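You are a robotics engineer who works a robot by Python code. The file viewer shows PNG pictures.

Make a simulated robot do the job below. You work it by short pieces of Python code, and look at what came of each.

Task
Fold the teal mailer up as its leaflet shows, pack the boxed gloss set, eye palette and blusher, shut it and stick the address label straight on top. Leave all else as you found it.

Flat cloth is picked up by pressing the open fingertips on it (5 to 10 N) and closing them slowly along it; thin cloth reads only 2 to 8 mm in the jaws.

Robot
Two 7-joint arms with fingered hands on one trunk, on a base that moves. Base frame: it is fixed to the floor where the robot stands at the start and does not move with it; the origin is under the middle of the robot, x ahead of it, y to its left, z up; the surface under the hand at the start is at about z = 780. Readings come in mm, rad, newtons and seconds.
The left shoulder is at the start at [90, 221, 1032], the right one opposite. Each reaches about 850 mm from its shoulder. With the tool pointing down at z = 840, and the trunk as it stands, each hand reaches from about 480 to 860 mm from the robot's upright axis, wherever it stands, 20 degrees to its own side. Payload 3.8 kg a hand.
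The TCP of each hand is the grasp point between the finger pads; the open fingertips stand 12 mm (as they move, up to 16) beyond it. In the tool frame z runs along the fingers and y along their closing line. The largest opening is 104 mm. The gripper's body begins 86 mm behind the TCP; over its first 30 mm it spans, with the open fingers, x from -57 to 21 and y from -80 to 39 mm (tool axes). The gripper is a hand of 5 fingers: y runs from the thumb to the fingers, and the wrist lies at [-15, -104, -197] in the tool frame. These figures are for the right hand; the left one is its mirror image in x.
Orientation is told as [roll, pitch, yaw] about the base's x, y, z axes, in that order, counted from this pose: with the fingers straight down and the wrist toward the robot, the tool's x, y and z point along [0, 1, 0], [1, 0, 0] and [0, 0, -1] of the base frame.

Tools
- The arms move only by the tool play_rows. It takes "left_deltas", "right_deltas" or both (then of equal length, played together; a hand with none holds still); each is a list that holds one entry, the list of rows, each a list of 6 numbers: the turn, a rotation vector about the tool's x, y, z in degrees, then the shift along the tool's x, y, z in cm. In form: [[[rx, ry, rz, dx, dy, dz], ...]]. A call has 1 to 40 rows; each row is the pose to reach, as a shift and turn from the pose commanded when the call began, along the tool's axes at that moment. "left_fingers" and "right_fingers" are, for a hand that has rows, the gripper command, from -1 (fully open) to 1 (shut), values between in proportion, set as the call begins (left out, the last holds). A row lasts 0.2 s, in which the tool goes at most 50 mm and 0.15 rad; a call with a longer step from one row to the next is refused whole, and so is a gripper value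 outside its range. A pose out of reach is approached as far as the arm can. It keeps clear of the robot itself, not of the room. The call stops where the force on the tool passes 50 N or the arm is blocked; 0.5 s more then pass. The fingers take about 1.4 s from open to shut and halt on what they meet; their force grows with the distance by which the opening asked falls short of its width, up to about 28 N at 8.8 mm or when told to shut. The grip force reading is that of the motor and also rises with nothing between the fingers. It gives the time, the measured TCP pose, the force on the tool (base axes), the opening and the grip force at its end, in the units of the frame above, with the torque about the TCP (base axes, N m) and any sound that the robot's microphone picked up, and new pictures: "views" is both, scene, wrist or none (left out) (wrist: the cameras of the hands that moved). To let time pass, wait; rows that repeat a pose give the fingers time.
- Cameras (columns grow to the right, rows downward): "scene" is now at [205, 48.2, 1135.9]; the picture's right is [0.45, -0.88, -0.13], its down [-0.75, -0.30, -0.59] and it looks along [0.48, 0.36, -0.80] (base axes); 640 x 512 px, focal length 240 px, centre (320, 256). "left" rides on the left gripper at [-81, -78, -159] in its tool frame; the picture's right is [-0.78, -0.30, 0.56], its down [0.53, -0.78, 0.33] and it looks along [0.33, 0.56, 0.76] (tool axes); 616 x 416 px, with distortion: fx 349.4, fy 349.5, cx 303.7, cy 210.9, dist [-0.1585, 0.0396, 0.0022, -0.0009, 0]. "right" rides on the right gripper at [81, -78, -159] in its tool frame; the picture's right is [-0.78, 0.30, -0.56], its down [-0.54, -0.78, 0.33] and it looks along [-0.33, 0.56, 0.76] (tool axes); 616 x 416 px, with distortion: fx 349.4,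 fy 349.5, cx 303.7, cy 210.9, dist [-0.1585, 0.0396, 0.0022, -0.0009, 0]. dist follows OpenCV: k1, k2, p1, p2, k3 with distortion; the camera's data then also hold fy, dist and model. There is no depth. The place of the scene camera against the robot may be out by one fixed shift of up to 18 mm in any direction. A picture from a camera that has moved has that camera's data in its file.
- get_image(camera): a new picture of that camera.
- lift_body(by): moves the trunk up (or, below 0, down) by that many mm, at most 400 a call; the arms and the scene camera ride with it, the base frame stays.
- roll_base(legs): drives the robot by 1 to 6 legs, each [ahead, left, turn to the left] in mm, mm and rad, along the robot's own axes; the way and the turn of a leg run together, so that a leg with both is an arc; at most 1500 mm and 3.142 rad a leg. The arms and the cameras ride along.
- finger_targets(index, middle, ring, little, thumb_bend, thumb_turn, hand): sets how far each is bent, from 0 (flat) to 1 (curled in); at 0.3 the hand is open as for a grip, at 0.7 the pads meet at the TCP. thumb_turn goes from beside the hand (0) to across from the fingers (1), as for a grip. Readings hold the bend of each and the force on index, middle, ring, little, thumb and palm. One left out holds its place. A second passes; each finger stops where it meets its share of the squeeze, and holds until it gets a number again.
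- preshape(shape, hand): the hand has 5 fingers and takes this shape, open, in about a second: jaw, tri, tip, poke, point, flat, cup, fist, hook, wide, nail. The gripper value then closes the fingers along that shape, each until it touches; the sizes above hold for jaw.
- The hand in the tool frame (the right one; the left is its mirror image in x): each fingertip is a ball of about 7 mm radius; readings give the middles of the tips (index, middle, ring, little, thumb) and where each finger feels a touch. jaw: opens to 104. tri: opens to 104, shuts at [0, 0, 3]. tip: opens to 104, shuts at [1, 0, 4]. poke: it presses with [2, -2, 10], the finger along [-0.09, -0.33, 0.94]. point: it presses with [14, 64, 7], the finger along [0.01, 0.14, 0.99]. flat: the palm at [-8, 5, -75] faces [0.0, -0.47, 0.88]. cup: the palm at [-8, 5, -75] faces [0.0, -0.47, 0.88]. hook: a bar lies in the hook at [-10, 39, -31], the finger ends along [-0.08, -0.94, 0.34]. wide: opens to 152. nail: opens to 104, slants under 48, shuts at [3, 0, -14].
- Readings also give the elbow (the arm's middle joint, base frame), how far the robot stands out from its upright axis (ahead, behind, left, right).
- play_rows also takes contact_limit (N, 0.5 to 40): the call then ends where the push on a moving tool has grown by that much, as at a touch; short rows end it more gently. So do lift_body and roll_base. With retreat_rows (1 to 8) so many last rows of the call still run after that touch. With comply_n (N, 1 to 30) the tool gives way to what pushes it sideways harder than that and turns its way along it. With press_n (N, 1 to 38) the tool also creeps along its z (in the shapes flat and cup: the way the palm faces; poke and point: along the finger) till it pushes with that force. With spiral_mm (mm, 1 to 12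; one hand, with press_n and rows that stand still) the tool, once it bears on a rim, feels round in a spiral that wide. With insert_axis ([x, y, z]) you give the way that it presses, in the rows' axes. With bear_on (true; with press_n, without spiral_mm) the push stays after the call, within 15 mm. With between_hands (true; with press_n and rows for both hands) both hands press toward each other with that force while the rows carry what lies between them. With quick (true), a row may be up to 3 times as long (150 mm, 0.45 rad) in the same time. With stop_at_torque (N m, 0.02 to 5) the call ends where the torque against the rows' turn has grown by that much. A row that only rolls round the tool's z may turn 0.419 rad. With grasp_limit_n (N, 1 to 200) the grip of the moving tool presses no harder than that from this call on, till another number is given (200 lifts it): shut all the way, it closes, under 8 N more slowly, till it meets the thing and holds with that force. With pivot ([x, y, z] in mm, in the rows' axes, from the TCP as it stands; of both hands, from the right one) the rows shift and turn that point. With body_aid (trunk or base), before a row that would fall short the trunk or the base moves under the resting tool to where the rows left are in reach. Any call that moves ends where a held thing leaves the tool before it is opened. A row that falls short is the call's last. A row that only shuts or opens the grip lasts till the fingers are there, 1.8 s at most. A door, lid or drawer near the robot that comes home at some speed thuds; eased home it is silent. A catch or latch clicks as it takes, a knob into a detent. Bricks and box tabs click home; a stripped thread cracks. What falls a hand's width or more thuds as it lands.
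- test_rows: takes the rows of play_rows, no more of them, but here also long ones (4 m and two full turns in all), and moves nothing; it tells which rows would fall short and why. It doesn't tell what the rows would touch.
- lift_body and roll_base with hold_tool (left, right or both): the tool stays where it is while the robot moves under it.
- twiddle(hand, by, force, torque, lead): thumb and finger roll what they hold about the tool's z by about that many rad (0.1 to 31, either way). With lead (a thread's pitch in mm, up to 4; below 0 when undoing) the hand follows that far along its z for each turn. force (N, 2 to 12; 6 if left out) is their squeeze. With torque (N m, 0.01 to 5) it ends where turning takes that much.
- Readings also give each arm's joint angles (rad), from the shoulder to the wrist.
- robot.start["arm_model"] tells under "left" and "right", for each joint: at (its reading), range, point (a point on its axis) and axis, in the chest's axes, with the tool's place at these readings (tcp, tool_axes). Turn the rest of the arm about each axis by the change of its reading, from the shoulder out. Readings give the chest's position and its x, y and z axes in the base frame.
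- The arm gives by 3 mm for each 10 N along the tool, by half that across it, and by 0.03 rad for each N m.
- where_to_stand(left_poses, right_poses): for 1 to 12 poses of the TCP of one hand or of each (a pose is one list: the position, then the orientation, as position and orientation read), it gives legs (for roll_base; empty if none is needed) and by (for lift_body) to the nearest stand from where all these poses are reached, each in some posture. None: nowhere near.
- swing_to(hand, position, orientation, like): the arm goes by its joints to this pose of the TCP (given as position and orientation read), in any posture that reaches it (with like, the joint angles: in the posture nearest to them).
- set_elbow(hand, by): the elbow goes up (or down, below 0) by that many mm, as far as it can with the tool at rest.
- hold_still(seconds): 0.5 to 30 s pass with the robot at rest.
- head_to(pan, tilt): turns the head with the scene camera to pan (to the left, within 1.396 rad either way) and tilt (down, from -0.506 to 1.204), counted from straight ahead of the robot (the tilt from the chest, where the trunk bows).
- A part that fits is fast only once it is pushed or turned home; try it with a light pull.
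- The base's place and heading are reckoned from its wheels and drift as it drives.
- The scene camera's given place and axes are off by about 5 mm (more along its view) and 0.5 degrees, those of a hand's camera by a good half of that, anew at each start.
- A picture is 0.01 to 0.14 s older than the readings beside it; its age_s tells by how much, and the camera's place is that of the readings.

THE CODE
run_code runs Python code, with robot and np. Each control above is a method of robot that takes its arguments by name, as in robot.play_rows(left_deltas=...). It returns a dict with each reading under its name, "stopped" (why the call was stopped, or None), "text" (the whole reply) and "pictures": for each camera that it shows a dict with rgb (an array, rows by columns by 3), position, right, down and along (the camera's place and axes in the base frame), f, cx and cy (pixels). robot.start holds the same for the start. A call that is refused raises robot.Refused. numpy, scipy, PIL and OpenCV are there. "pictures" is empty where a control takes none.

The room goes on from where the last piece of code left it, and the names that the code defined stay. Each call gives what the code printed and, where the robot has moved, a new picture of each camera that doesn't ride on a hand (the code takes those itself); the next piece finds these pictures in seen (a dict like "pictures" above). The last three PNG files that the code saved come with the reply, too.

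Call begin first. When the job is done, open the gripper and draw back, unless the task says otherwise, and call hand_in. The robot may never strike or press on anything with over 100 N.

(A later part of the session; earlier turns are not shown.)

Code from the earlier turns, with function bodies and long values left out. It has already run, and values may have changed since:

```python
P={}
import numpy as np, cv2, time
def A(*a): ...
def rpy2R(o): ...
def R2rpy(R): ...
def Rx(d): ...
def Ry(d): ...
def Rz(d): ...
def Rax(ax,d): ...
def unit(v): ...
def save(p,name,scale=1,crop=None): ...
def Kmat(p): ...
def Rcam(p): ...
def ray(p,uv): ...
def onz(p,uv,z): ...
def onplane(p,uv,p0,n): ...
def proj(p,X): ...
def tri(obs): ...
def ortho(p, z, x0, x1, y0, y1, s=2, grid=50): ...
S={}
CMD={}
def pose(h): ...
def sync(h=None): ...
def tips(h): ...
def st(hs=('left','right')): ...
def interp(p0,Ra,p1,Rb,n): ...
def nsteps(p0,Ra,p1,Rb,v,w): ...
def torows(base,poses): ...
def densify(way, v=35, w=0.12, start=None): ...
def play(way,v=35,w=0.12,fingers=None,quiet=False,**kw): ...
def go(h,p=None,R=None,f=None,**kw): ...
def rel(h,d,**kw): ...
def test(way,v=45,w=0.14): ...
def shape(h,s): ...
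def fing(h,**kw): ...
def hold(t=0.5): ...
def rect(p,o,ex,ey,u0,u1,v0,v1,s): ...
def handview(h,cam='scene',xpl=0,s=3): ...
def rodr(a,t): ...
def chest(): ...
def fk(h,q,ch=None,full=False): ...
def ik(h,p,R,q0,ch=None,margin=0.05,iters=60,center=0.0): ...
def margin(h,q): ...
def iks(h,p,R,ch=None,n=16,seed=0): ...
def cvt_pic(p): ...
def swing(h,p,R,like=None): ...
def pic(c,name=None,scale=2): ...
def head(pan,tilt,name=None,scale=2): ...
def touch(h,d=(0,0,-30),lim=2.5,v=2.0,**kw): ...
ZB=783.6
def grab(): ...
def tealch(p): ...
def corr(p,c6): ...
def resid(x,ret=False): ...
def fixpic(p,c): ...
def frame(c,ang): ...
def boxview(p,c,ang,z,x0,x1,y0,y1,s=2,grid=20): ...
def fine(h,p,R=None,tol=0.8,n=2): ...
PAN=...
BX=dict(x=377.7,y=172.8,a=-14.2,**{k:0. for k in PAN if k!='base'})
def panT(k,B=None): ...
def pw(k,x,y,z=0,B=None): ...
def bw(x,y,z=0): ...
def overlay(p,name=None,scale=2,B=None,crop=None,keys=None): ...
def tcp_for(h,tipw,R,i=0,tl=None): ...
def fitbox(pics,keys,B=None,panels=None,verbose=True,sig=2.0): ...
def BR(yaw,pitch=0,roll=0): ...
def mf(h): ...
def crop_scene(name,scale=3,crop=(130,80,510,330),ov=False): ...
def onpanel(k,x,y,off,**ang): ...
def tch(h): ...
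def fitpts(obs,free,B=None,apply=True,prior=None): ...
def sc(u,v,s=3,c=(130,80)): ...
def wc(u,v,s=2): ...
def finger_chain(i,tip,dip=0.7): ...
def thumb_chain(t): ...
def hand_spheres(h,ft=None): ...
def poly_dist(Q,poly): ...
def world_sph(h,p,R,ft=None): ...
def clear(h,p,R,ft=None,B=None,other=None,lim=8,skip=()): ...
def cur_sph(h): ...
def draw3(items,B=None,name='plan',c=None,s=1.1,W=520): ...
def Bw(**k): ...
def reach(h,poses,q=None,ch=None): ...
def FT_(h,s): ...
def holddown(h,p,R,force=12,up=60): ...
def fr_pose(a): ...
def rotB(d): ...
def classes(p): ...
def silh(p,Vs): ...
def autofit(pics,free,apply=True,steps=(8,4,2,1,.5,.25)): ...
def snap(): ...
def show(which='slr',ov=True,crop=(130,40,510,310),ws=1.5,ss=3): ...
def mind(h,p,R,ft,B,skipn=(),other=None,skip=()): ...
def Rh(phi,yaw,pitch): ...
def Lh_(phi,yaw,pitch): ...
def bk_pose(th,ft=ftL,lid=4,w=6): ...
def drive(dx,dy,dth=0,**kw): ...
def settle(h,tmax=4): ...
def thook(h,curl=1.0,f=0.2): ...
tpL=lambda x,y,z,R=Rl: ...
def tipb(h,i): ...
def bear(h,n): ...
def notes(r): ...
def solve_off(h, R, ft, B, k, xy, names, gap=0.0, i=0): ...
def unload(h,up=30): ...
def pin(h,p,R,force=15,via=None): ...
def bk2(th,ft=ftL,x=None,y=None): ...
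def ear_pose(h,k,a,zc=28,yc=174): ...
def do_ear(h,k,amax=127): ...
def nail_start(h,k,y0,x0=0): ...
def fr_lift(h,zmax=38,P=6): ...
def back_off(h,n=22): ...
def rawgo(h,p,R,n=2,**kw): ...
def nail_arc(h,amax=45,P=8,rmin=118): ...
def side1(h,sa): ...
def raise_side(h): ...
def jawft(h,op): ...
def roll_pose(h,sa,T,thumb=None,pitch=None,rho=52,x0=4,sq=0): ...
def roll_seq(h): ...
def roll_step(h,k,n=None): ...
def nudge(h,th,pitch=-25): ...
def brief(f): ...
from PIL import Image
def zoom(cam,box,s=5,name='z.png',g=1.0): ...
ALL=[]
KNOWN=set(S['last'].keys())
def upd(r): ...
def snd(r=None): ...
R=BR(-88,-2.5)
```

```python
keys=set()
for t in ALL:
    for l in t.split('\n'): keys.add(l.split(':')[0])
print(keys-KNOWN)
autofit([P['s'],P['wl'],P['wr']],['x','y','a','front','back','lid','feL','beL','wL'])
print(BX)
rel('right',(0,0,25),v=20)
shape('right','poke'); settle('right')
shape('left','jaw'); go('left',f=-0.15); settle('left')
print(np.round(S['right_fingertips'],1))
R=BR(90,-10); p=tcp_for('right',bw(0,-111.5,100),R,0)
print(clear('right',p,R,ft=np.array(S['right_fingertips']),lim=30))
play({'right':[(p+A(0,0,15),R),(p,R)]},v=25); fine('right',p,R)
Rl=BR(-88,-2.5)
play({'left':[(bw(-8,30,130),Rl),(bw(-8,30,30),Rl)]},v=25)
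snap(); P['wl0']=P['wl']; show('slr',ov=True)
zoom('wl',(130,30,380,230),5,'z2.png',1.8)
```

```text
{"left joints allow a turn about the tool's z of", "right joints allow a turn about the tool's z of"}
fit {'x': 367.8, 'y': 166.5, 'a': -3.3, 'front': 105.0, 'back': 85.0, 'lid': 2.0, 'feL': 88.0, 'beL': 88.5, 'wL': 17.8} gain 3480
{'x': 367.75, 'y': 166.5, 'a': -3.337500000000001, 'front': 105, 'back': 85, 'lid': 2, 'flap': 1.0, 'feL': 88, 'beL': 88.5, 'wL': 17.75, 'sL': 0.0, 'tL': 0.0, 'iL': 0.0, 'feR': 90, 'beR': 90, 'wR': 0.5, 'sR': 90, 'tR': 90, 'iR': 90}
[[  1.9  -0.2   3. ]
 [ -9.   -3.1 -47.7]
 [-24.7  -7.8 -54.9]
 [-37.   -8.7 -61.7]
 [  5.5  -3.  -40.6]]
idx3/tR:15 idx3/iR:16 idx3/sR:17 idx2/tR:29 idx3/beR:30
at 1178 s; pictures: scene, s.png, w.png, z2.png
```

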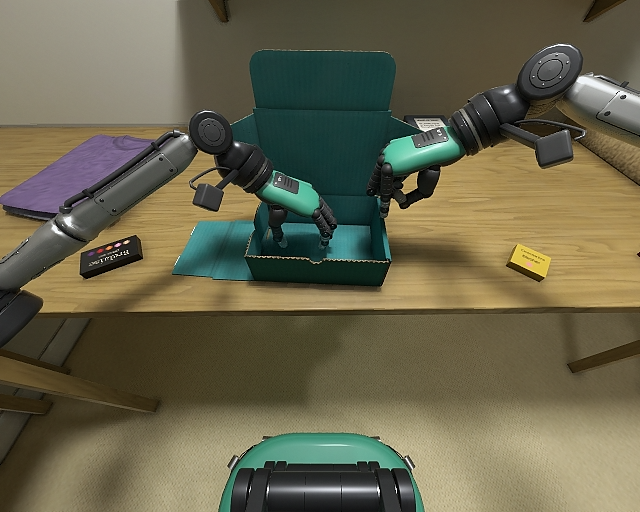

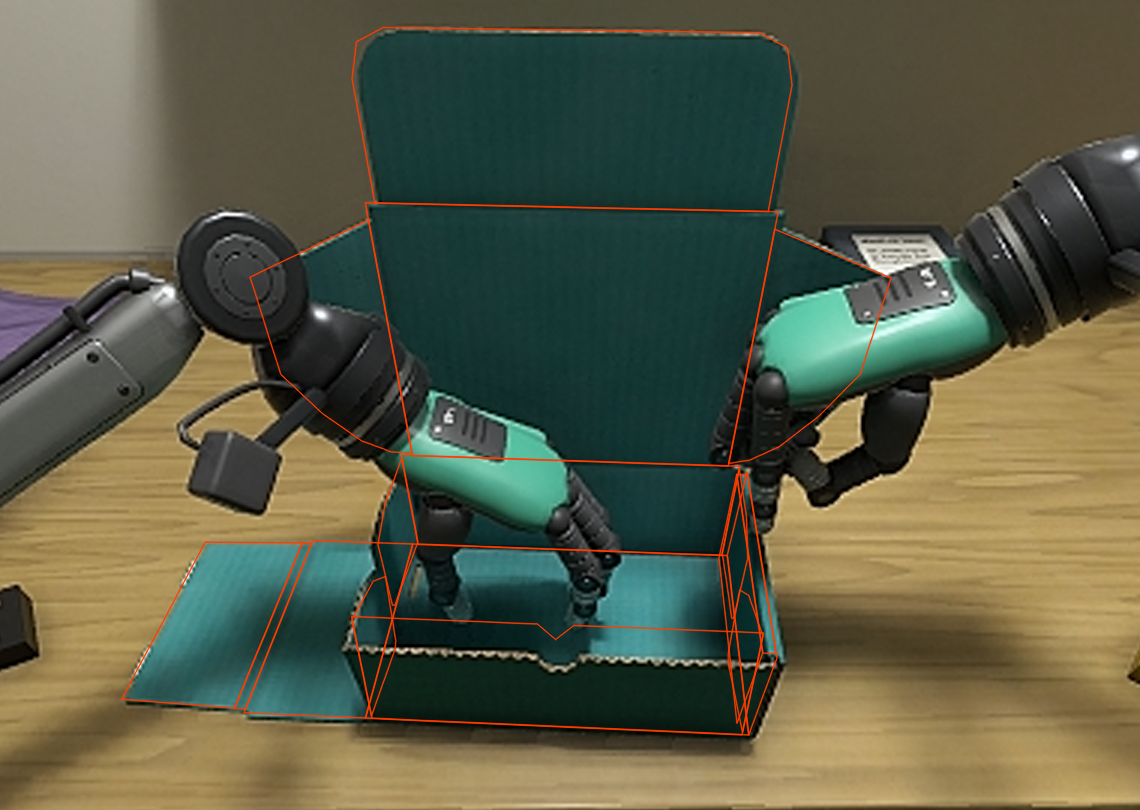

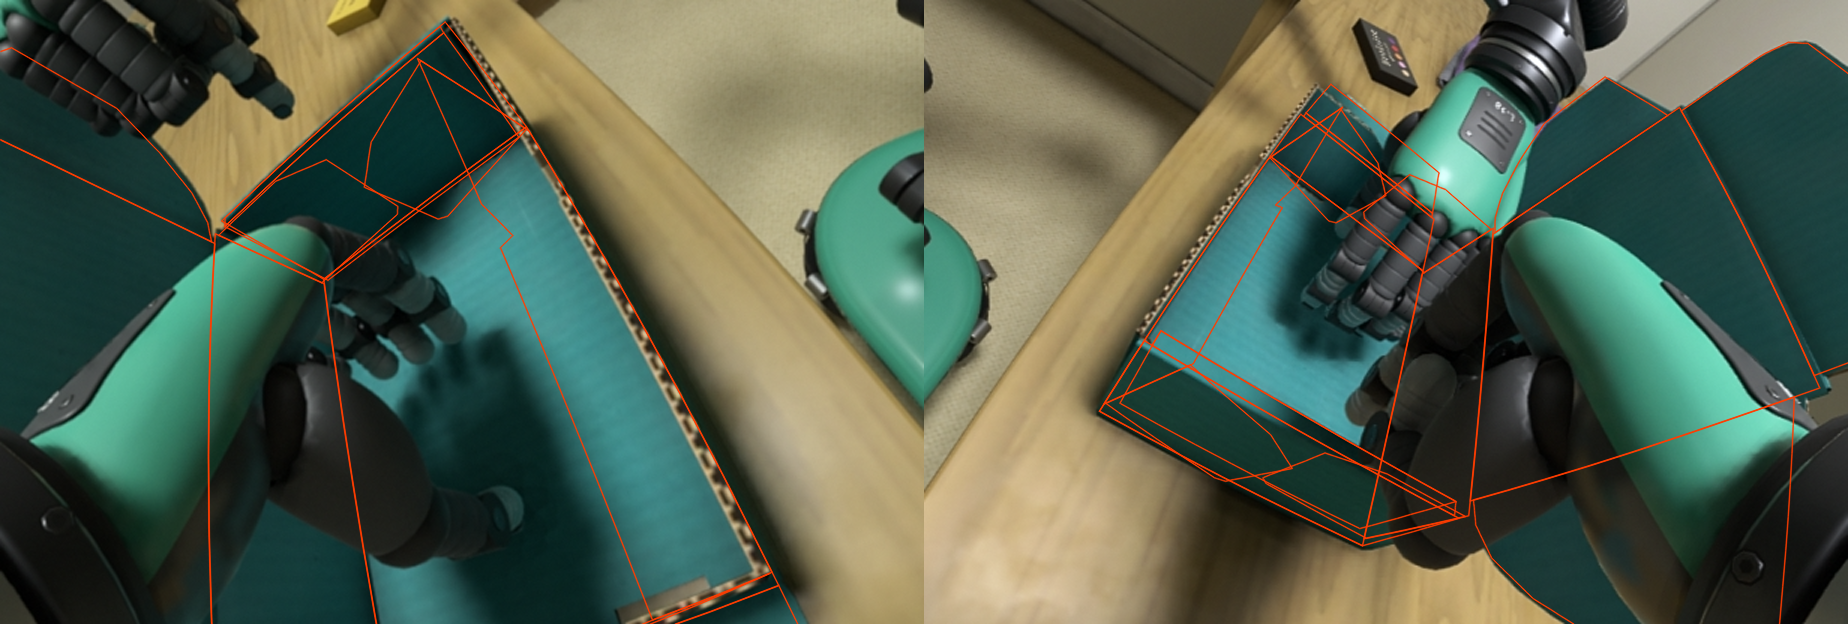

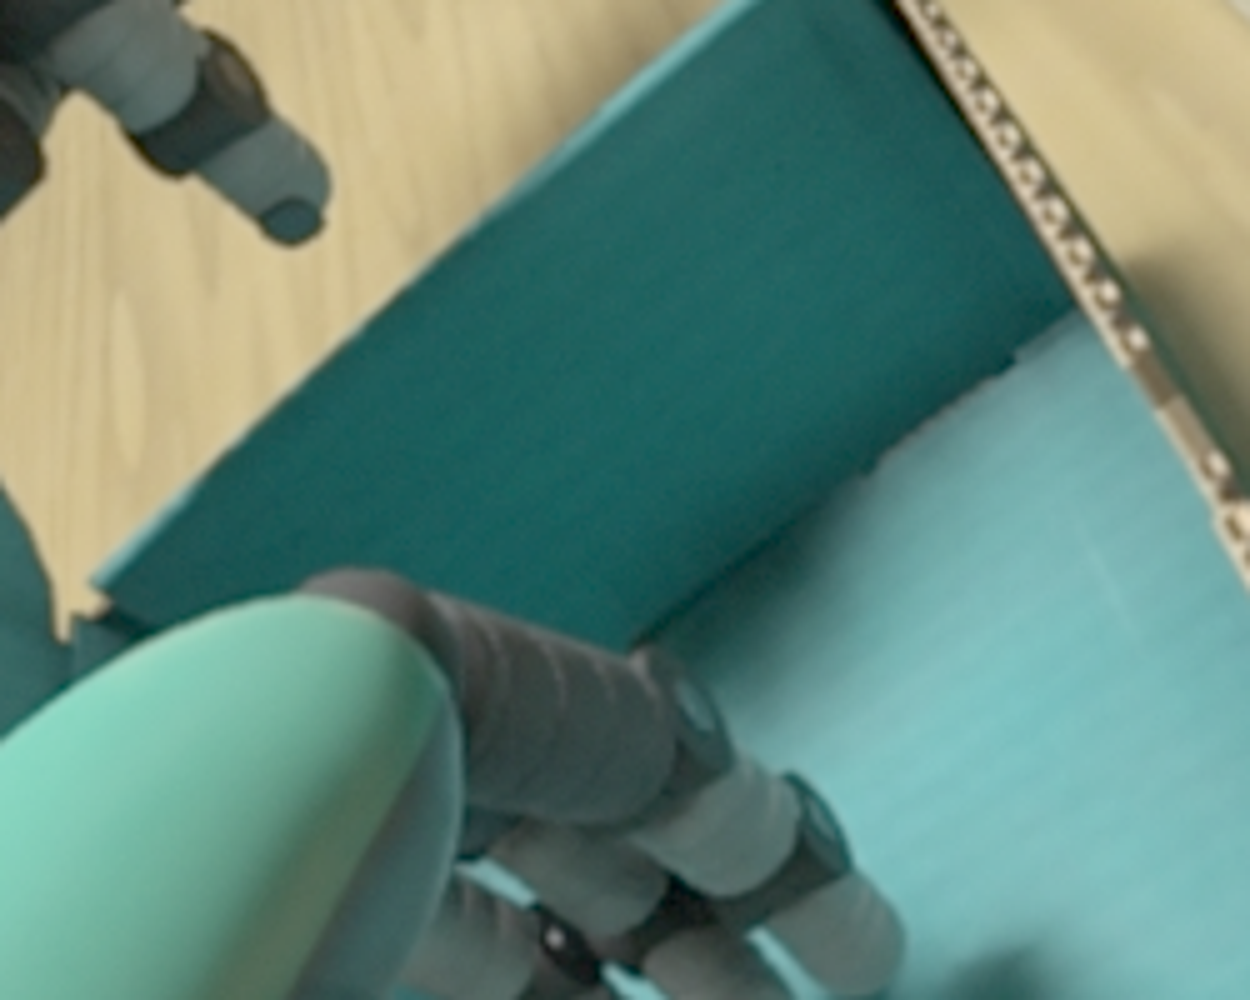

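```python
BX.update(x=366.5,y=165,a=-3.6,front=86,beL=84,lid=3)
R=BR(90,-10); p=tcp_for('right',bw(0,-111,98),R,0)
go('right',p,R,v=8); fine('right',p,R)
r=touch('right',(0,0,-22),lim=2.0,v=1.5)
print(tipb('right',0),mf('right'),tch('right'))
for i in range(12):
    p,R=CMD['right']
    rawgo('right',p+A(0,0,-1.2),R,3)
    F=mf('right')
    print(i,'F',F,'tip',tipb('right',0),snd())
    if F[2]>21: break
snap(); show('sl',ov=False)
zoom('wl',(130,30,380,230),5,'z2.png',1.8)
```

```text
[  -0.3 -110.8   82.2] [-0.2 -0.   1.8] [[1.8, -0.3, 8.9], None, None, None, None]
0 F [0.4 0.4 0.6] tip [  -1.9 -112.2   82.2] []
1 F [0.3 0.1 0.9] tip [  -1.9 -110.1   78.4] []
2 F [0.8 0.7 1. ] tip [  -3.  -109.9   78.7] []
3 F [-0.2  0.8  0.9] tip [  -2.6 -111.1   78.3] []
4 F [0.2 0.6 0.4] tip [  -1.  -108.7   75.4] []
5 F [ 0.1 -0.  -0.2] tip [  -0.8 -109.7   75.9] []
6 F [0.2 0.1 0.3] tip [  -1.5 -108.9   74.1] []
7 F [ 0.3 -0.2  0. ] tip [  -0.7 -108.4   71.5] []
8 F [ 0.2  0.  -0.2] tip [  -0.4 -108.4   71.1] []
9 F [-0.4 -0.3 -0.1] tip [  -0.5 -109.5   71.1] []
10 F [0.1 0.3 0.1] tip [  -0.4 -109.4   69.5] []
11 F [0.  0.1 0.3] tip [   0.5 -108.7   67.3] []
at 1200 s; pictures: scene, s.png, w.png, z2.png
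```

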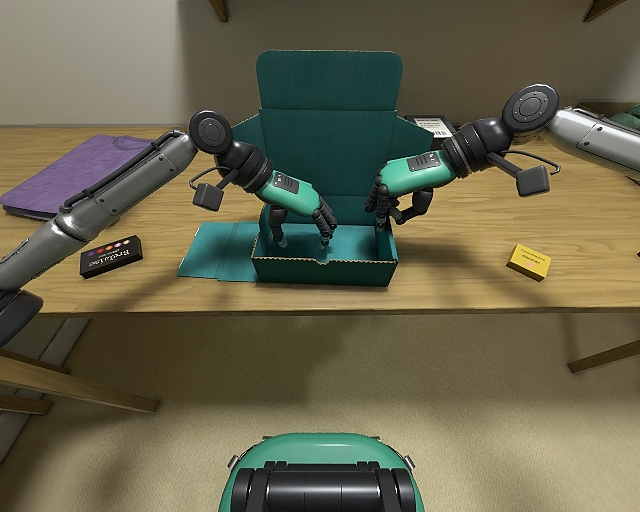

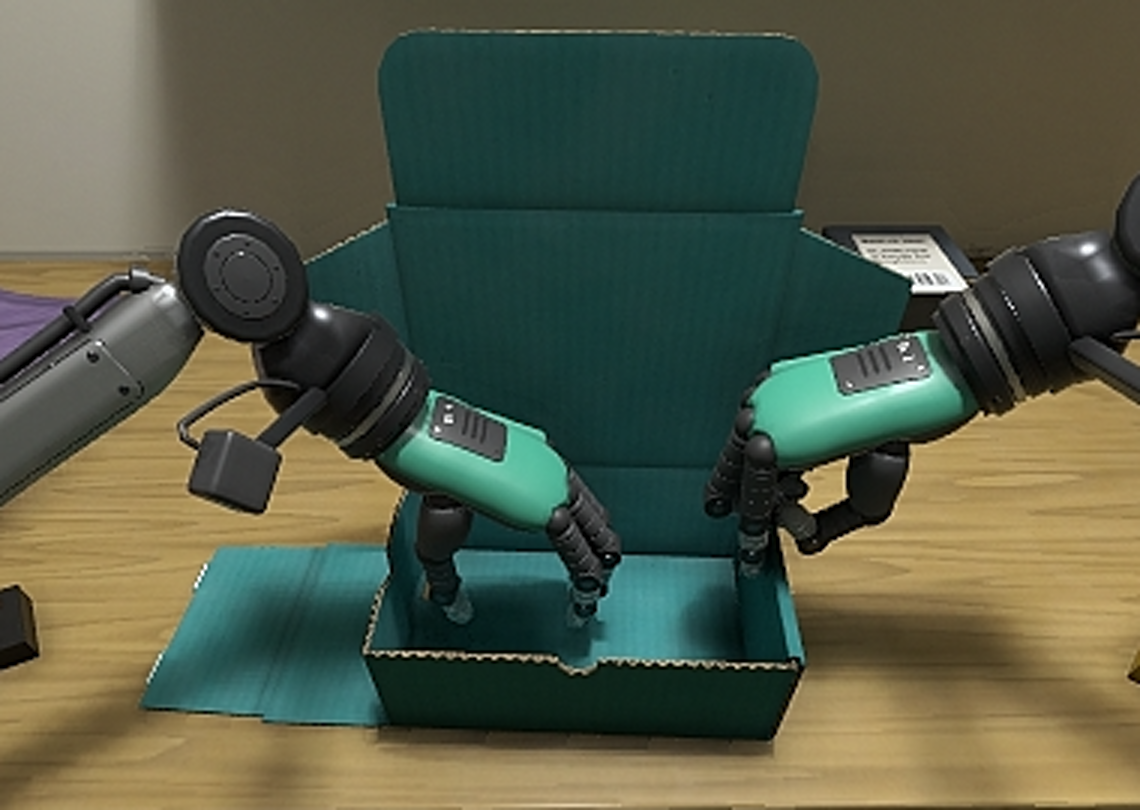

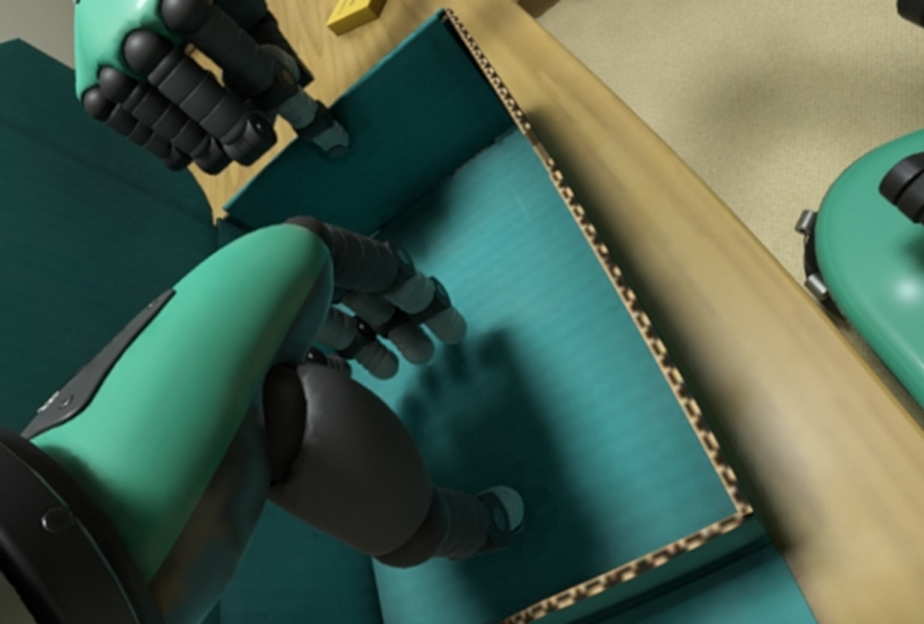

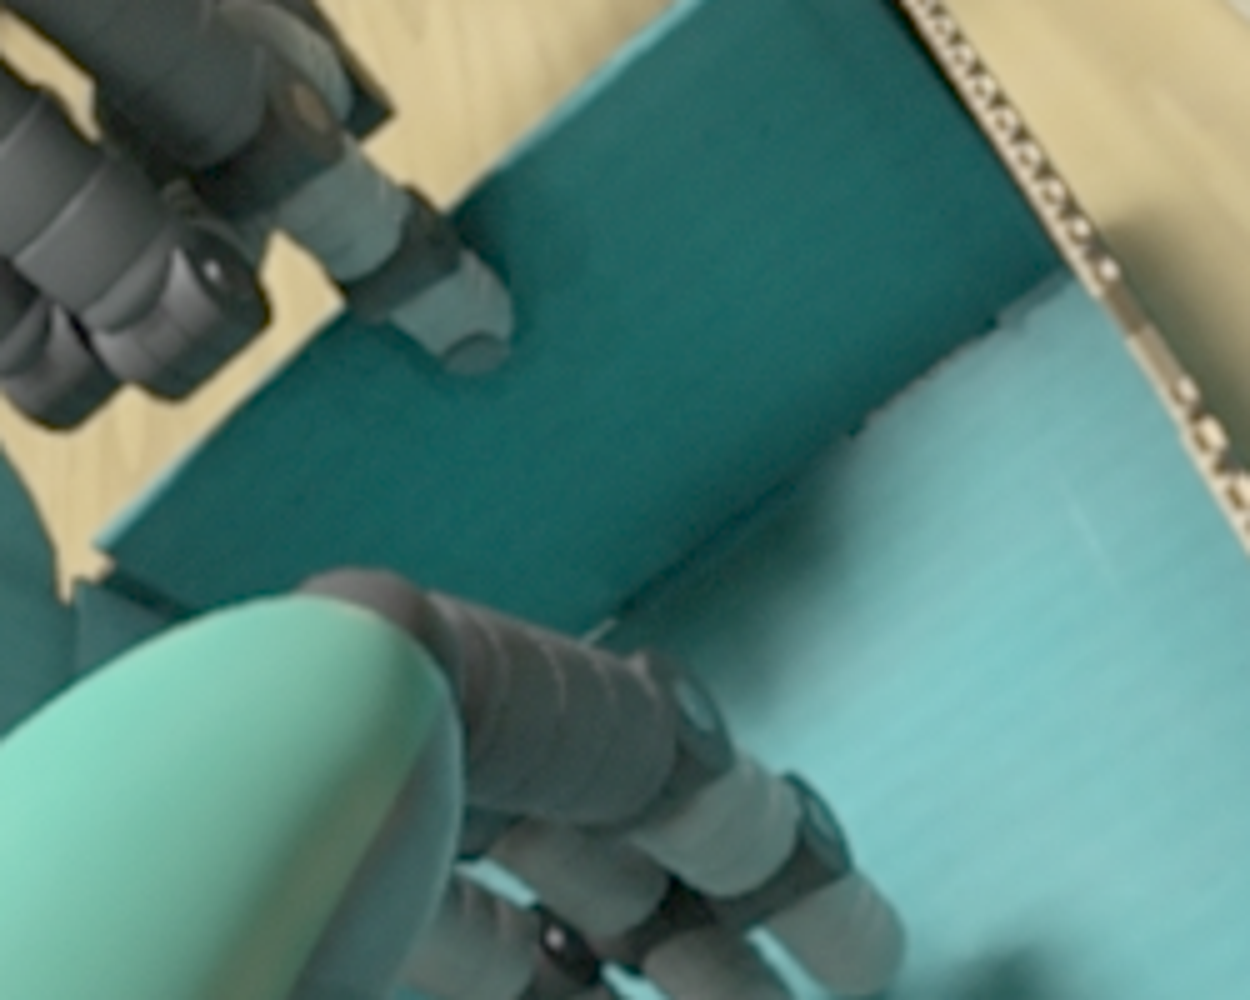

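```python
rel('right',Rz(BX['a'])@A(0,4,4),v=4); rel('right',(0,0,32),v=10)
BX.update(y=154.5)
snap()
autofit([P['s'],P['wl'],P['wr']],['x','y','a'],steps=(2,1,0.5,0.25))
autofit([P['s'],P['wl'],P['wr']],['x','y','a','sR','back','lid','front'],steps=(1,0.5,0.25))
print(BX)
show('slr',ov=True)
```

```text
fit {'x': 370.2, 'y': 154.2, 'a': -2.7} gain 2229
fit {'x': 370.2, 'y': 153.8, 'a': -2.7, 'sR': 92.2, 'back': 85.2, 'lid': 2.8, 'front': 86.0} gain 285
{'x': 370.25, 'y': 153.75, 'a': -2.7250000000000005, 'front': 86, 'back': 85.25, 'lid': 2.75, 'flap': 1.0, 'feL': 88, 'beL': 84, 'wL': 17.75, 'sL': 0.0, 'tL': 0.0, 'iL': 0.0, 'feR': 90, 'beR': 90, 'wR': 0.5, 'sR': 92.25, 'tR': 90, 'iR': 90}
at 1202 s; pictures: scene, s.png, w.png
```

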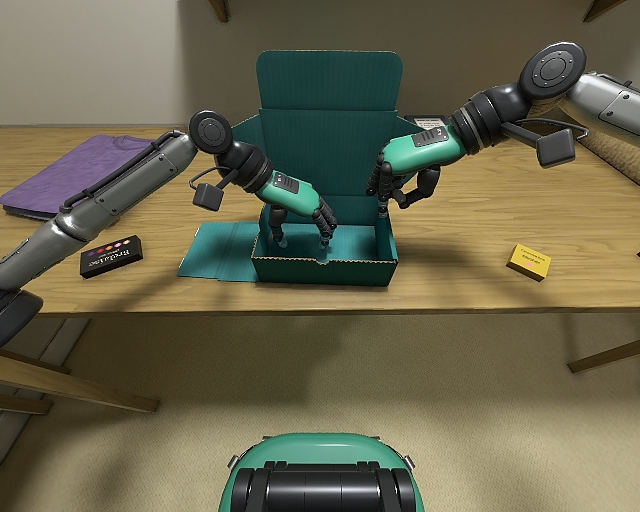

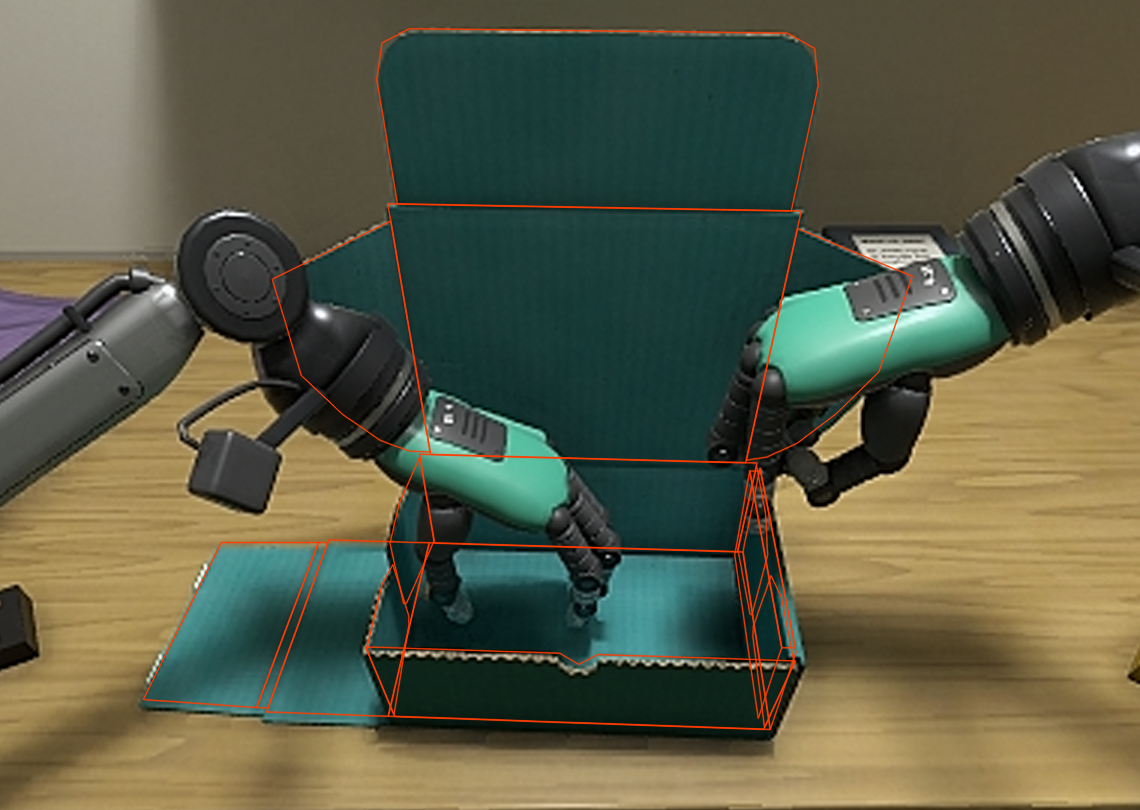

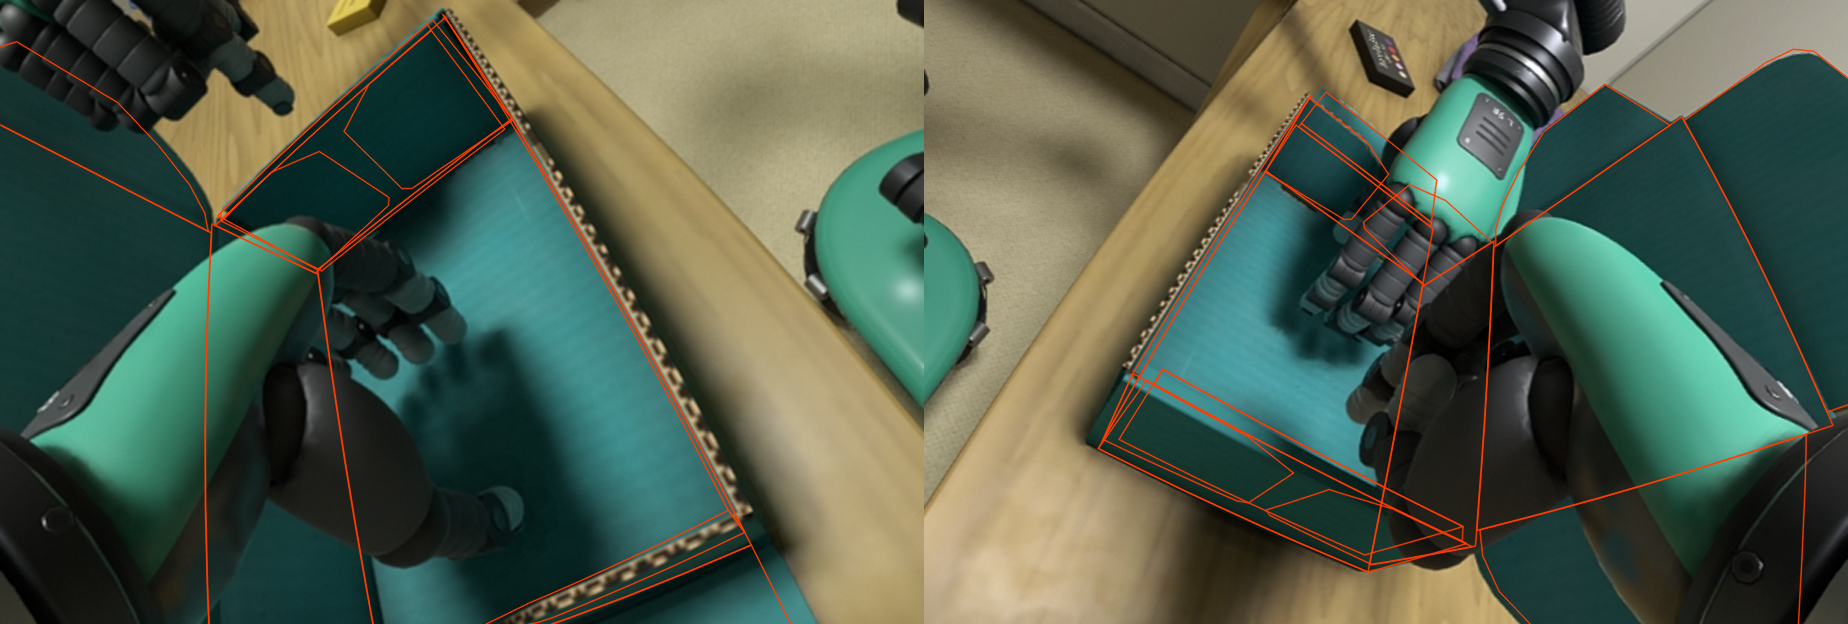

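```python
import cv2
print({k:(v if not isinstance(v,(list,tuple,dict)) else v) for k,v in list(PAN.items())})
print(panT('front'))
```

```text
{'base': (None, None, None, [(-77, -116.5), (77, -116.5), (77, 116.5), (-77, 116.5)]), 'front': ('base', (-77, 0), (0, 1), [(-77, -112.5), (-152, -112.5), (-152, -10), (-142, 0), (-152, 10), (-152, 112.5), (-77, 112.5)]), 'back': ('base', (77, 0), (0, -1), [(77, -112.5), (152, -112.5), (152, 112.5), (77, 112.5)]), 'lid': ('back', (152, 0), (0, -1), [(152, -105), (302, -105), (302, 105), (152, 105)]), 'flap': ('lid', (302, 0), (0, -1), [(302, -100), (353, -100), (366, -95), (371, -82), (371, 82), (366, 95), (353, 100), (302, 100)]), 'feL': ('front', (0, 112.5), (1, 0), [(-79, 112.5), (-79, 181), (-83, 185.5), (-134, 185.5), (-146, 160), (-150, 112.5)]), 'beL': ('back', (0, 112.5), (1, 0), [(79, 112.5), (79, 181), (83, 185.5), (134, 185.5), (146, 160), (150, 112.5)]), 'wL': ('lid', (0, 105), (1, 0), [(154, 105), (157, 118), (168, 135), (190, 154), (218, 171), (272, 171), (294, 105)]), 'sL': ('base', (0, 116.5), (1, 0), [(-77, 116.5), (-77, 192), (77, 192), (77, 116.5)]), 'tL': ('sL', (0, 192), (1, 0), [(-74, 192), (-74, 199), (74, 199), (74, 192)]), 'iL': ('tL', (0, 199), (1, 0), [(-74, 199), (-71, 271.5), (71, 271.5), (74, 199)]), 'feR': ('front', (0, -112.5), (-1, 0), [(-79, -112.5), (-79, -181), (-83, -185.5), (-134, -185.5), (-146, -160), (-150, -112.5)]), 'beR': ('back', (0, -112.5), (-1, 0), [(79, -112.5), (79, -181), (83, -185.5), (134, -185.5), (146, -160), (150, -112.5)]), 'wR': ('lid', (0, -105), (-1, 0), [(154, -105), (157, -118), (168, -135), (190, -154), (218, -171), (272, -171), (294, -105)]), 'sR': ('base', (0, -116.5), (-1, 0), [(-77, -116.5), (-77, -192), (77, -192), (77, -116.5)]), 'tR': ('sR', (0, -192), (-1, 0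), [(-74, -192), (-74, -199), (74, -199), (74, -192)]), 'iR': ('tR', (0, -199), (-1, 0), [(-74, -199), (-71, -271.5), (71, -271.5), (74, -199)])}
(array([[ 0.1,  0. ,  1. ],
       [-0. ,  1. , -0. ],
       [-1. ,  0. ,  0.1]]), array([298.7, 157.2, 706.8]))
at 1202 s; pictures: none, as the robot has not moved
```

```python
p=P['wl']; print({k:v for k,v in p.items() if k not in('rgb','hands')}); print(type(p['hands']))
X=bw(-77,-112,75)
def pinh(p,X):
    D=np.atleast_2d(X)-np.array(p['position'])
    return np.stack([D@np.array(p['right']),D@np.array(p['down']),D@np.array(p['along'])],1)
c=pinh(p,X)[0]; 
K=np.array([[p['f'],0,p['cx']],[0,p.get('fy',p['f']),p['cy']],[0,0,1]])
print(proj(p,X), cv2.projectPoints(c[None],np.zeros(3),np.zeros(3),K,np.array(p['dist'],float))[0].ravel())
p=P['s']; c=pinh(p,X)[0]; print(proj(p,X),p['f']*c[:2]/c[2]+[p['cx'],p['cy']])
print(p['hands'] if len(str(p['hands']))<600 else str(p['hands'])[:600])
```

```text
{'position': array([284.1, 283.2, 970.2]), 'right': array([-0.8,  0.3, -0.6]), 'down': array([ 0.6,  0.7, -0.4]), 'along': array([ 0.3, -0.6, -0.7]), 'f': 349.4, 'cx': 303.7, 'cy': 210.9, 'fy': 349.5, 'dist': array([-0.2,  0. ,  0. , -0. ,  0. ]), 'model': 'radial', 'age_s': 0.024, 'cam': 'left'}
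<class 'list'>
[288.8  14.1] [288.8  14.1]
[393.8 257.1] [393.8 257.1]
[(array([[ 352.4,  169.7,  892.3],
       [ 352.4,  167.7,  887.6],
       [ 352.5,  165.7,  882.9],
       [ 352.6,  163.7,  878.2],
       [ 352.7,  161.7,  873.5],
       [ 352.7,  159.7,  868.8],
       [ 352.8,  157.7,  864.1],
       [ 352.9,  155.6,  859.4],
       [ 353. ,  153.6,  854.7],
       [ 353. ,  151.6,  850. ],
       [ 353. ,  151.6,  850. ],
       [ 353.2,  151.9,  844.8],
       [ 353.3,  152.1,  839.6],
       [ 353.4,  152.3,  834.4],
       [ 353.6,  152.6,  829.2],
       [ 353.7,  152.8,  824. ],
       [ 353.7,  152.8,  824. ],
       [ 353.9,  154.6,  819.3],
at 1202 s; pictures: none, as the robot has not moved
```

```python
def undist(p,s=1):
    K=np.array([[p['f'],0,p['cx']],[0,p.get('fy',p['f']),p['cy']],[0,0,1.]])
    im=p['rgb']; H,W=im.shape[:2]
    K2=K.copy(); K2[:2]*=s; K2[0,2]+=(s-1)/2; K2[1,2]+=(s-1)/2
    d=np.array(p['dist'],float) if 'dist' in p and p['dist'] is not None else np.zeros(5)
    m1,m2=cv2.initUndistortRectifyMap(K,d,None,K2,(W*s,H*s),cv2.CV_32FC1)
    return cv2.remap(im,m1,m2,cv2.INTER_LINEAR),K2
def clipz(C,z=20):
    out=[]
    for i in range(len(C)):
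        a,b=C[i],C[(i+1)%len(C)]
        if a[2]>=z: out.append(a)
        if (a[2]>=z)!=(b[2]>=z): out.append(a+(b-a)*(z-a[2])/(b[2]-a[2]))
    return np.array(out)
def silprep(p):
    s=3 if p['cam']=='scene' else 1
    im,K=undist(p,s); f=im.astype(float)
    r,g,b=f[...,0],f[...,1],f[...,2]
    t=((g+b)/2-r)/((g+b)/2+r+12)     # teal >0.2, wood/wall <0
    W=np.clip((t-0.10)/0.15,-1,1)
    sat=(f.max(2)-f.min(2))/(f.max(2)+10)
    hm=np.zeros(W.shape,np.uint8)
    for C,rr,_ in p['hands']:
        c=pinh(p,C)
        for ci,ri in zip(c,rr):
            if ci[2]>15:
                u=K[0,0]*ci[0]/ci[2]+K[0,2]; v=K[1,1]*ci[1]/ci[2]+K[1,2]
                if abs(u)<5000 and abs(v)<5000: cv2.circle(hm,(int(u),int(v)),int(K[0,0]*(ri+6)/ci[2]),1,-1)
    W[hm>0]=0
    W[(sat<0.12)&(f.max(2)<110)]=0
    return dict(p=p,W=W.astype(np.float32),K=K,im=im,w=1.0 if s==1 else 0.6)
def silmask(q,B):
    p,K=q['p'],q['K']; m=np.zeros(q['W'].shape,np.uint8)
    for k in PAN:
        Rk,t=panT(k,B); pl=np.array(PAN[k][3],float)
        for z in (-1.3,1.3):
            X=np.c_[pl,np.full(len(pl),z)]@Rk.T+t
            c=clipz(pinh(p,X))
            if len(c)<3: continue
            uv=np.c_[K[0,0]*c[:,0]/c[:,2]+K[0,2],K[1,1]*c[:,1]/c[:,2]+K[1,2]]
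            cv2.fillPoly(m,[np.round(np.clip(uv,-20000,20000)*16).astype(np.int32)],1,cv2.LINE_8,4)
    return m
def silfit(keys,pics=None,steps=(4,2,1,0.5,0.25),apply=True,verb=True):
    pics=pics or [P['s'],P['wl'],P['wr']]
    Q=[silprep(p) for p in pics]
    B=dict(BX)
    def sc_(B): return sum(q['w']*float(q['W'][silmask(q,B)>0].sum()) for q in Q)
    best=s0=sc_(B)
    for stp in steps:
        for it in range(6):
            imp=False
            for k in keys:
                d=stp*(0.4 if k=='a' else 1)
                for sg in (1,-1):
                    B2=dict(B); B2[k]+=sg*d
                    if k=='back' and 'lid' in keys: B2['lid']-=sg*d
                    v=sc_(B2)
                    if v>best+1: best=v;B=B2;imp=True;break
            if not imp: break
    if verb: print('silfit',{k:round(B[k],1) for k in keys},'gain',round(best-s0))
    if apply: BX.update(B)
    return B
print(pw('base',0,0,0), ZB)
BX.update(sR=90,x=367)
import time; t0=time.time()
silfit(['x','y','a'],apply=True)
for pp in ('s','wl','wr'): silfit(['x','y','a'],[P[pp]],apply=False)
silfit(['x','y','a','sR','front','back','lid'],steps=(1,0.5,0.25))
print(time.time()-t0)
show('slr')
```

```text
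[370.2 153.8 783.6] 783.6
silfit {'x': 369, 'y': 153.8, 'a': -2.7} gain 1617
silfit {'x': 365, 'y': 153.8, 'a': -2.7} gain 1499
silfit {'x': 371, 'y': 156.5, 'a': -2.7} gain 841
silfit {'x': 371.2, 'y': 154.0, 'a': -3.3} gain 775
silfit {'x': 366.8, 'y': 154.0, 'a': -2.7, 'sR': 92.2, 'front': 91.5, 'back': 84.8, 'lid': 2.2} gain 1368
12.576912879943848
at 1202 s; pictures: s.png, w.png
```

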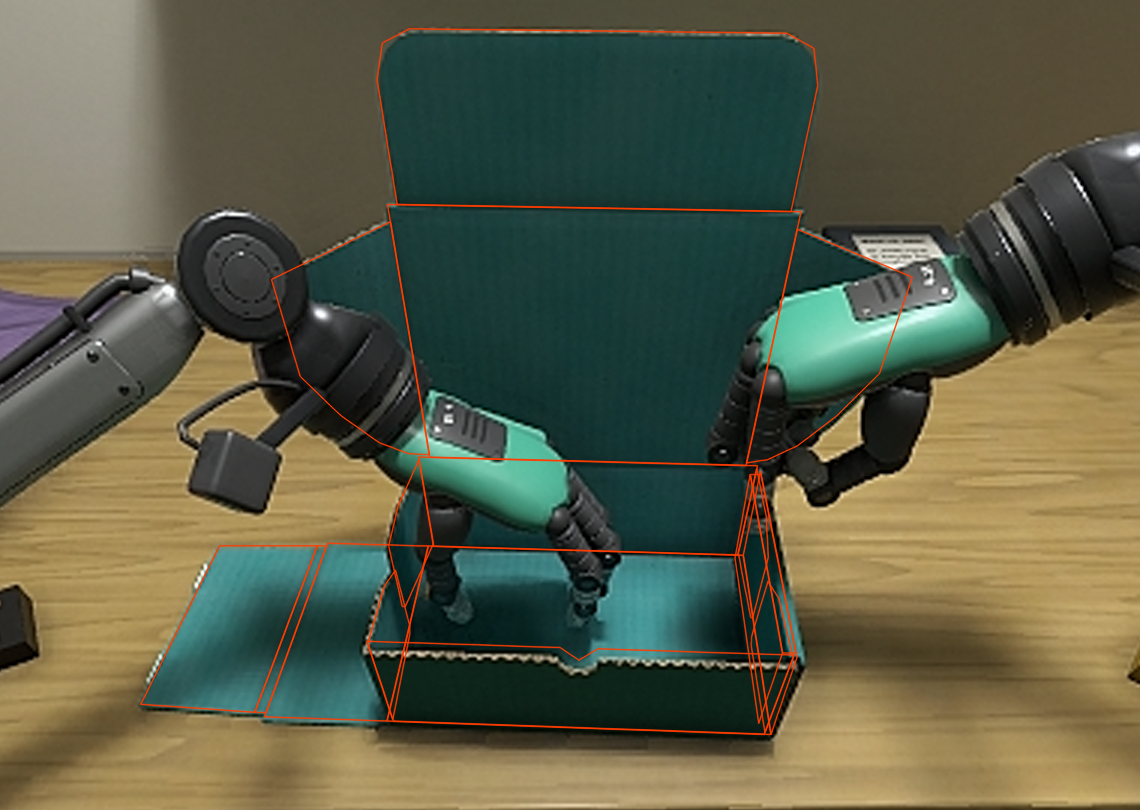

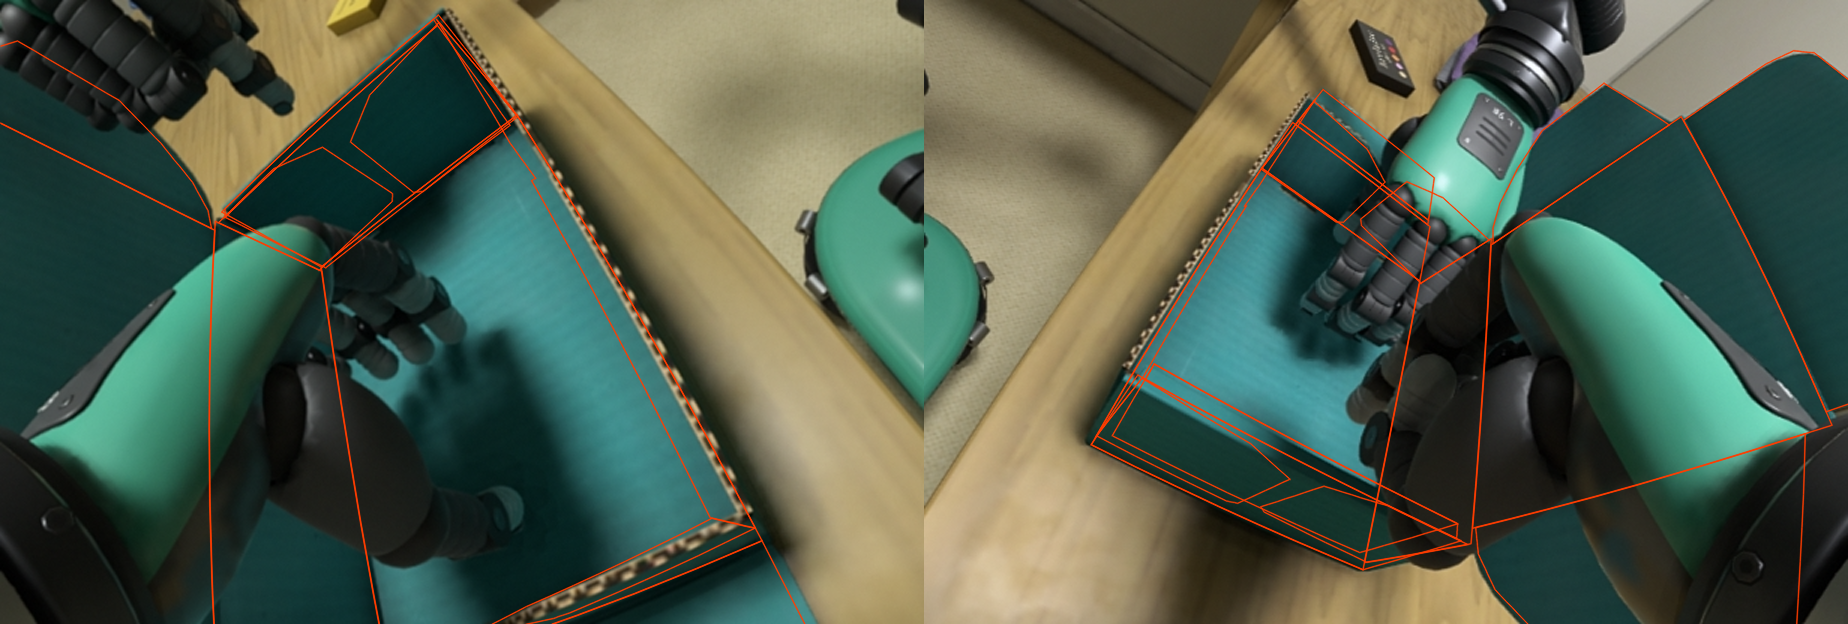

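```python
BX.update(x=365.5,y=153.8,a=-2.7,front=86,sR=90,back=85.5,lid=2.2)
def bview(p,z,x0,x1,y0,y1,s=4,g=1.5,grid=10):
    # top view in box frame: image up = +x, left = +y
    xs=np.arange(x1,x0,-1/s); ys=np.arange(y1,y0,-1/s)
    XX,YY=np.meshgrid(xs,ys,indexing='ij')
    Rb=Rz(BX['a']); W=np.stack([XX,YY,np.full_like(XX,z)],-1)@Rb.T+A(BX['x'],BX['y'],ZB)
    c=pinh(p,W.reshape(-1,3)); a=c[:,0]/c[:,2]; b=c[:,1]/c[:,2]
    if 'dist' in p and p['dist'] is not None:
        k1,k2,p1,p2,k3=p['dist']; r2=a*a+b*b; d=1+k1*r2+k2*r2*r2
        a,b=a*d+2*p1*a*b+p2*(r2+2*a*a), b*d+p1*(r2+2*b*b)+2*p2*a*b
    u=(p['f']*a+p['cx']).reshape(XX.shape).astype(np.float32); v=(p.get('fy',p['f'])*b+p['cy']).reshape(XX.shape).astype(np.float32)
    im=cv2.remap(p['rgb'],u,v,cv2.INTER_CUBIC)
    im=((im/255.)**(1/g)*255).astype(np.uint8).copy()
    ov=im.copy()
    for x in range(int(np.ceil(x0/grid))*grid,int(x1)+1,grid):
        r=int(round((x1-x)*s)); cv2.line(ov,(0,r),(im.shape[1],r),(255,255,0),1); cv2.putText(im,str(x),(2,r-2),0,0.4,(255,0,0),1); cv2.putText(ov,str(x),(2,r-2),0,0.4,(255,0,0),1)
    for y in range(int(np.ceil(y0/grid))*grid,int(y1)+1,grid):
        cc=int(round((y1-y)*s)); cv2.line(ov,(cc,0),(cc,im.shape[0]),(255,255,0),1); cv2.putText(im,str(y),(cc+1,12),0,0.35,(255,0,0),1); cv2.putText(ov,str(y),(cc+1,12),0,0.35,(255,0,0),1)
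    return cv2.addWeighted(im,0.7,ov,0.3,0)
def hcat(ims,name='v.png'):
    H=max(i.shape[0] for i in ims)
    Image.fromarray(np.hstack([np.pad(i,((0,H-i.shape[0]),(0,6),(0,0))) for i in ims])).save(name)
hcat([bview(P[k],77,-100,100,-145,-85,5) for k in ('s','wl','wr')])
```

```text
at 1202 s; pictures: v.png
```

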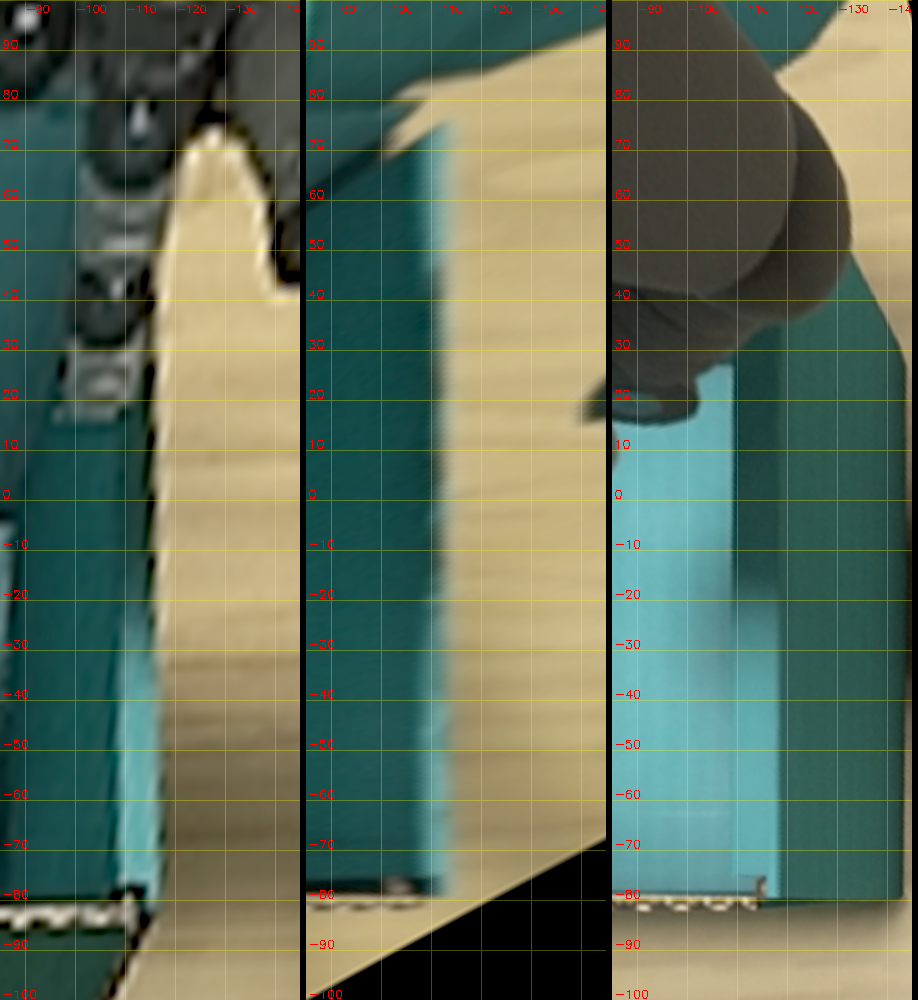

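```python
Rl=BR(-88,-2.5)
play({'left':[(bw(-8,30,135),Rl),(bw(-30,190,170),Rl)]},v=30)
rel('right',(0,0,30),v=20)
shape('right','jaw'); go('right',f=-0.15); settle('right')
ftR=np.array(S['right_fingertips'])
for y in (-52,-46,-40):
    print(y,clear('right',bw(-8,y,10),BR(88,-2.5),ft=ftR,lim=15,skip=('base',)))
def wing_pose(h,th,xw=258,yw=135,tilt=0,B=None):
    s=1 if h=='left' else -1; k='wL' if s>0 else 'wR'
    B=dict(B or BX); B[k]=th
    Rk,t=panT(k,B)
    p=Rk@A(xw,s*yw,-1.3)+t
    z=-Rk[:,0]; y=-Rk[:,2]; x=np.cross(y,z)
    R=np.stack([x,y,z],1)@Ry(tilt*s)
    return p,R,B
for th in (18,0,-13):
    p,R,B=wing_pose('left',th)
    print(th,p.round(0),np.degrees(R2rpy(R)).round(0),clear('left',p,R,ft=jawft('left',3),B=B,lim=25,skip=('wL',)))
p,R,B=wing_pose('left',18)
print(clear('left',p,R,ft=jawft('left',40),B=B,lim=25))
print(test({'left':[(p+A(0,0,70),R),(p,R),wing_pose('left',-13)[:2]]}))
```

```text
-52 th3/table:1 idx3/table:4 mid3/table:4 th1/iR:4 ring3/table:6 th2/iR:7 th3/iR:8 th1/tR:8 th1/feR:10
-46 th3/table:1 idx3/table:4 mid3/table:4 ring3/table:6 th1/iR:10 th2/iR:13 th3/iR:14 th1/tR:14
-40 th3/table:1 idx3/table:4 mid3/table:4 ring3/table:6
18 [451. 284. 965.] [ 1.  2. 15.] palm/flap:14 idx3/lid:18 idx2/lid:21 th3/lid:23 th1/flap:23 th2/lid:25
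0 [460. 284. 964.] [ 0.  2. -3.] palm/flap:14 idx3/lid:17 idx2/lid:20 th3/lid:23 th1/flap:24 th2/lid:25
-13 [467. 283. 964.] [ -1.   2. -16.] palm/flap:14 idx3/lid:17 idx2/lid:20 th3/lid:23 th2/lid:24 idx1/lid:25
palm/flap:14 idx3/wL:19 mid3/wL:19 th3/wL:19 ring3/wL:19 th2/wL:20 lit3/wL:21 th1/flap:23 th1/wL:25
every row is in reach
left fingertips at the last pose, as now bent (base frame): [[405.0, 396.0, 958.0], [404.0, 413.0, 958.0], [405.0, 429.0, 962.0], [407.0, 444.0, 973.0], [331.0, 401.0, 962.0]]
at 1209 s; pictures: scene
```

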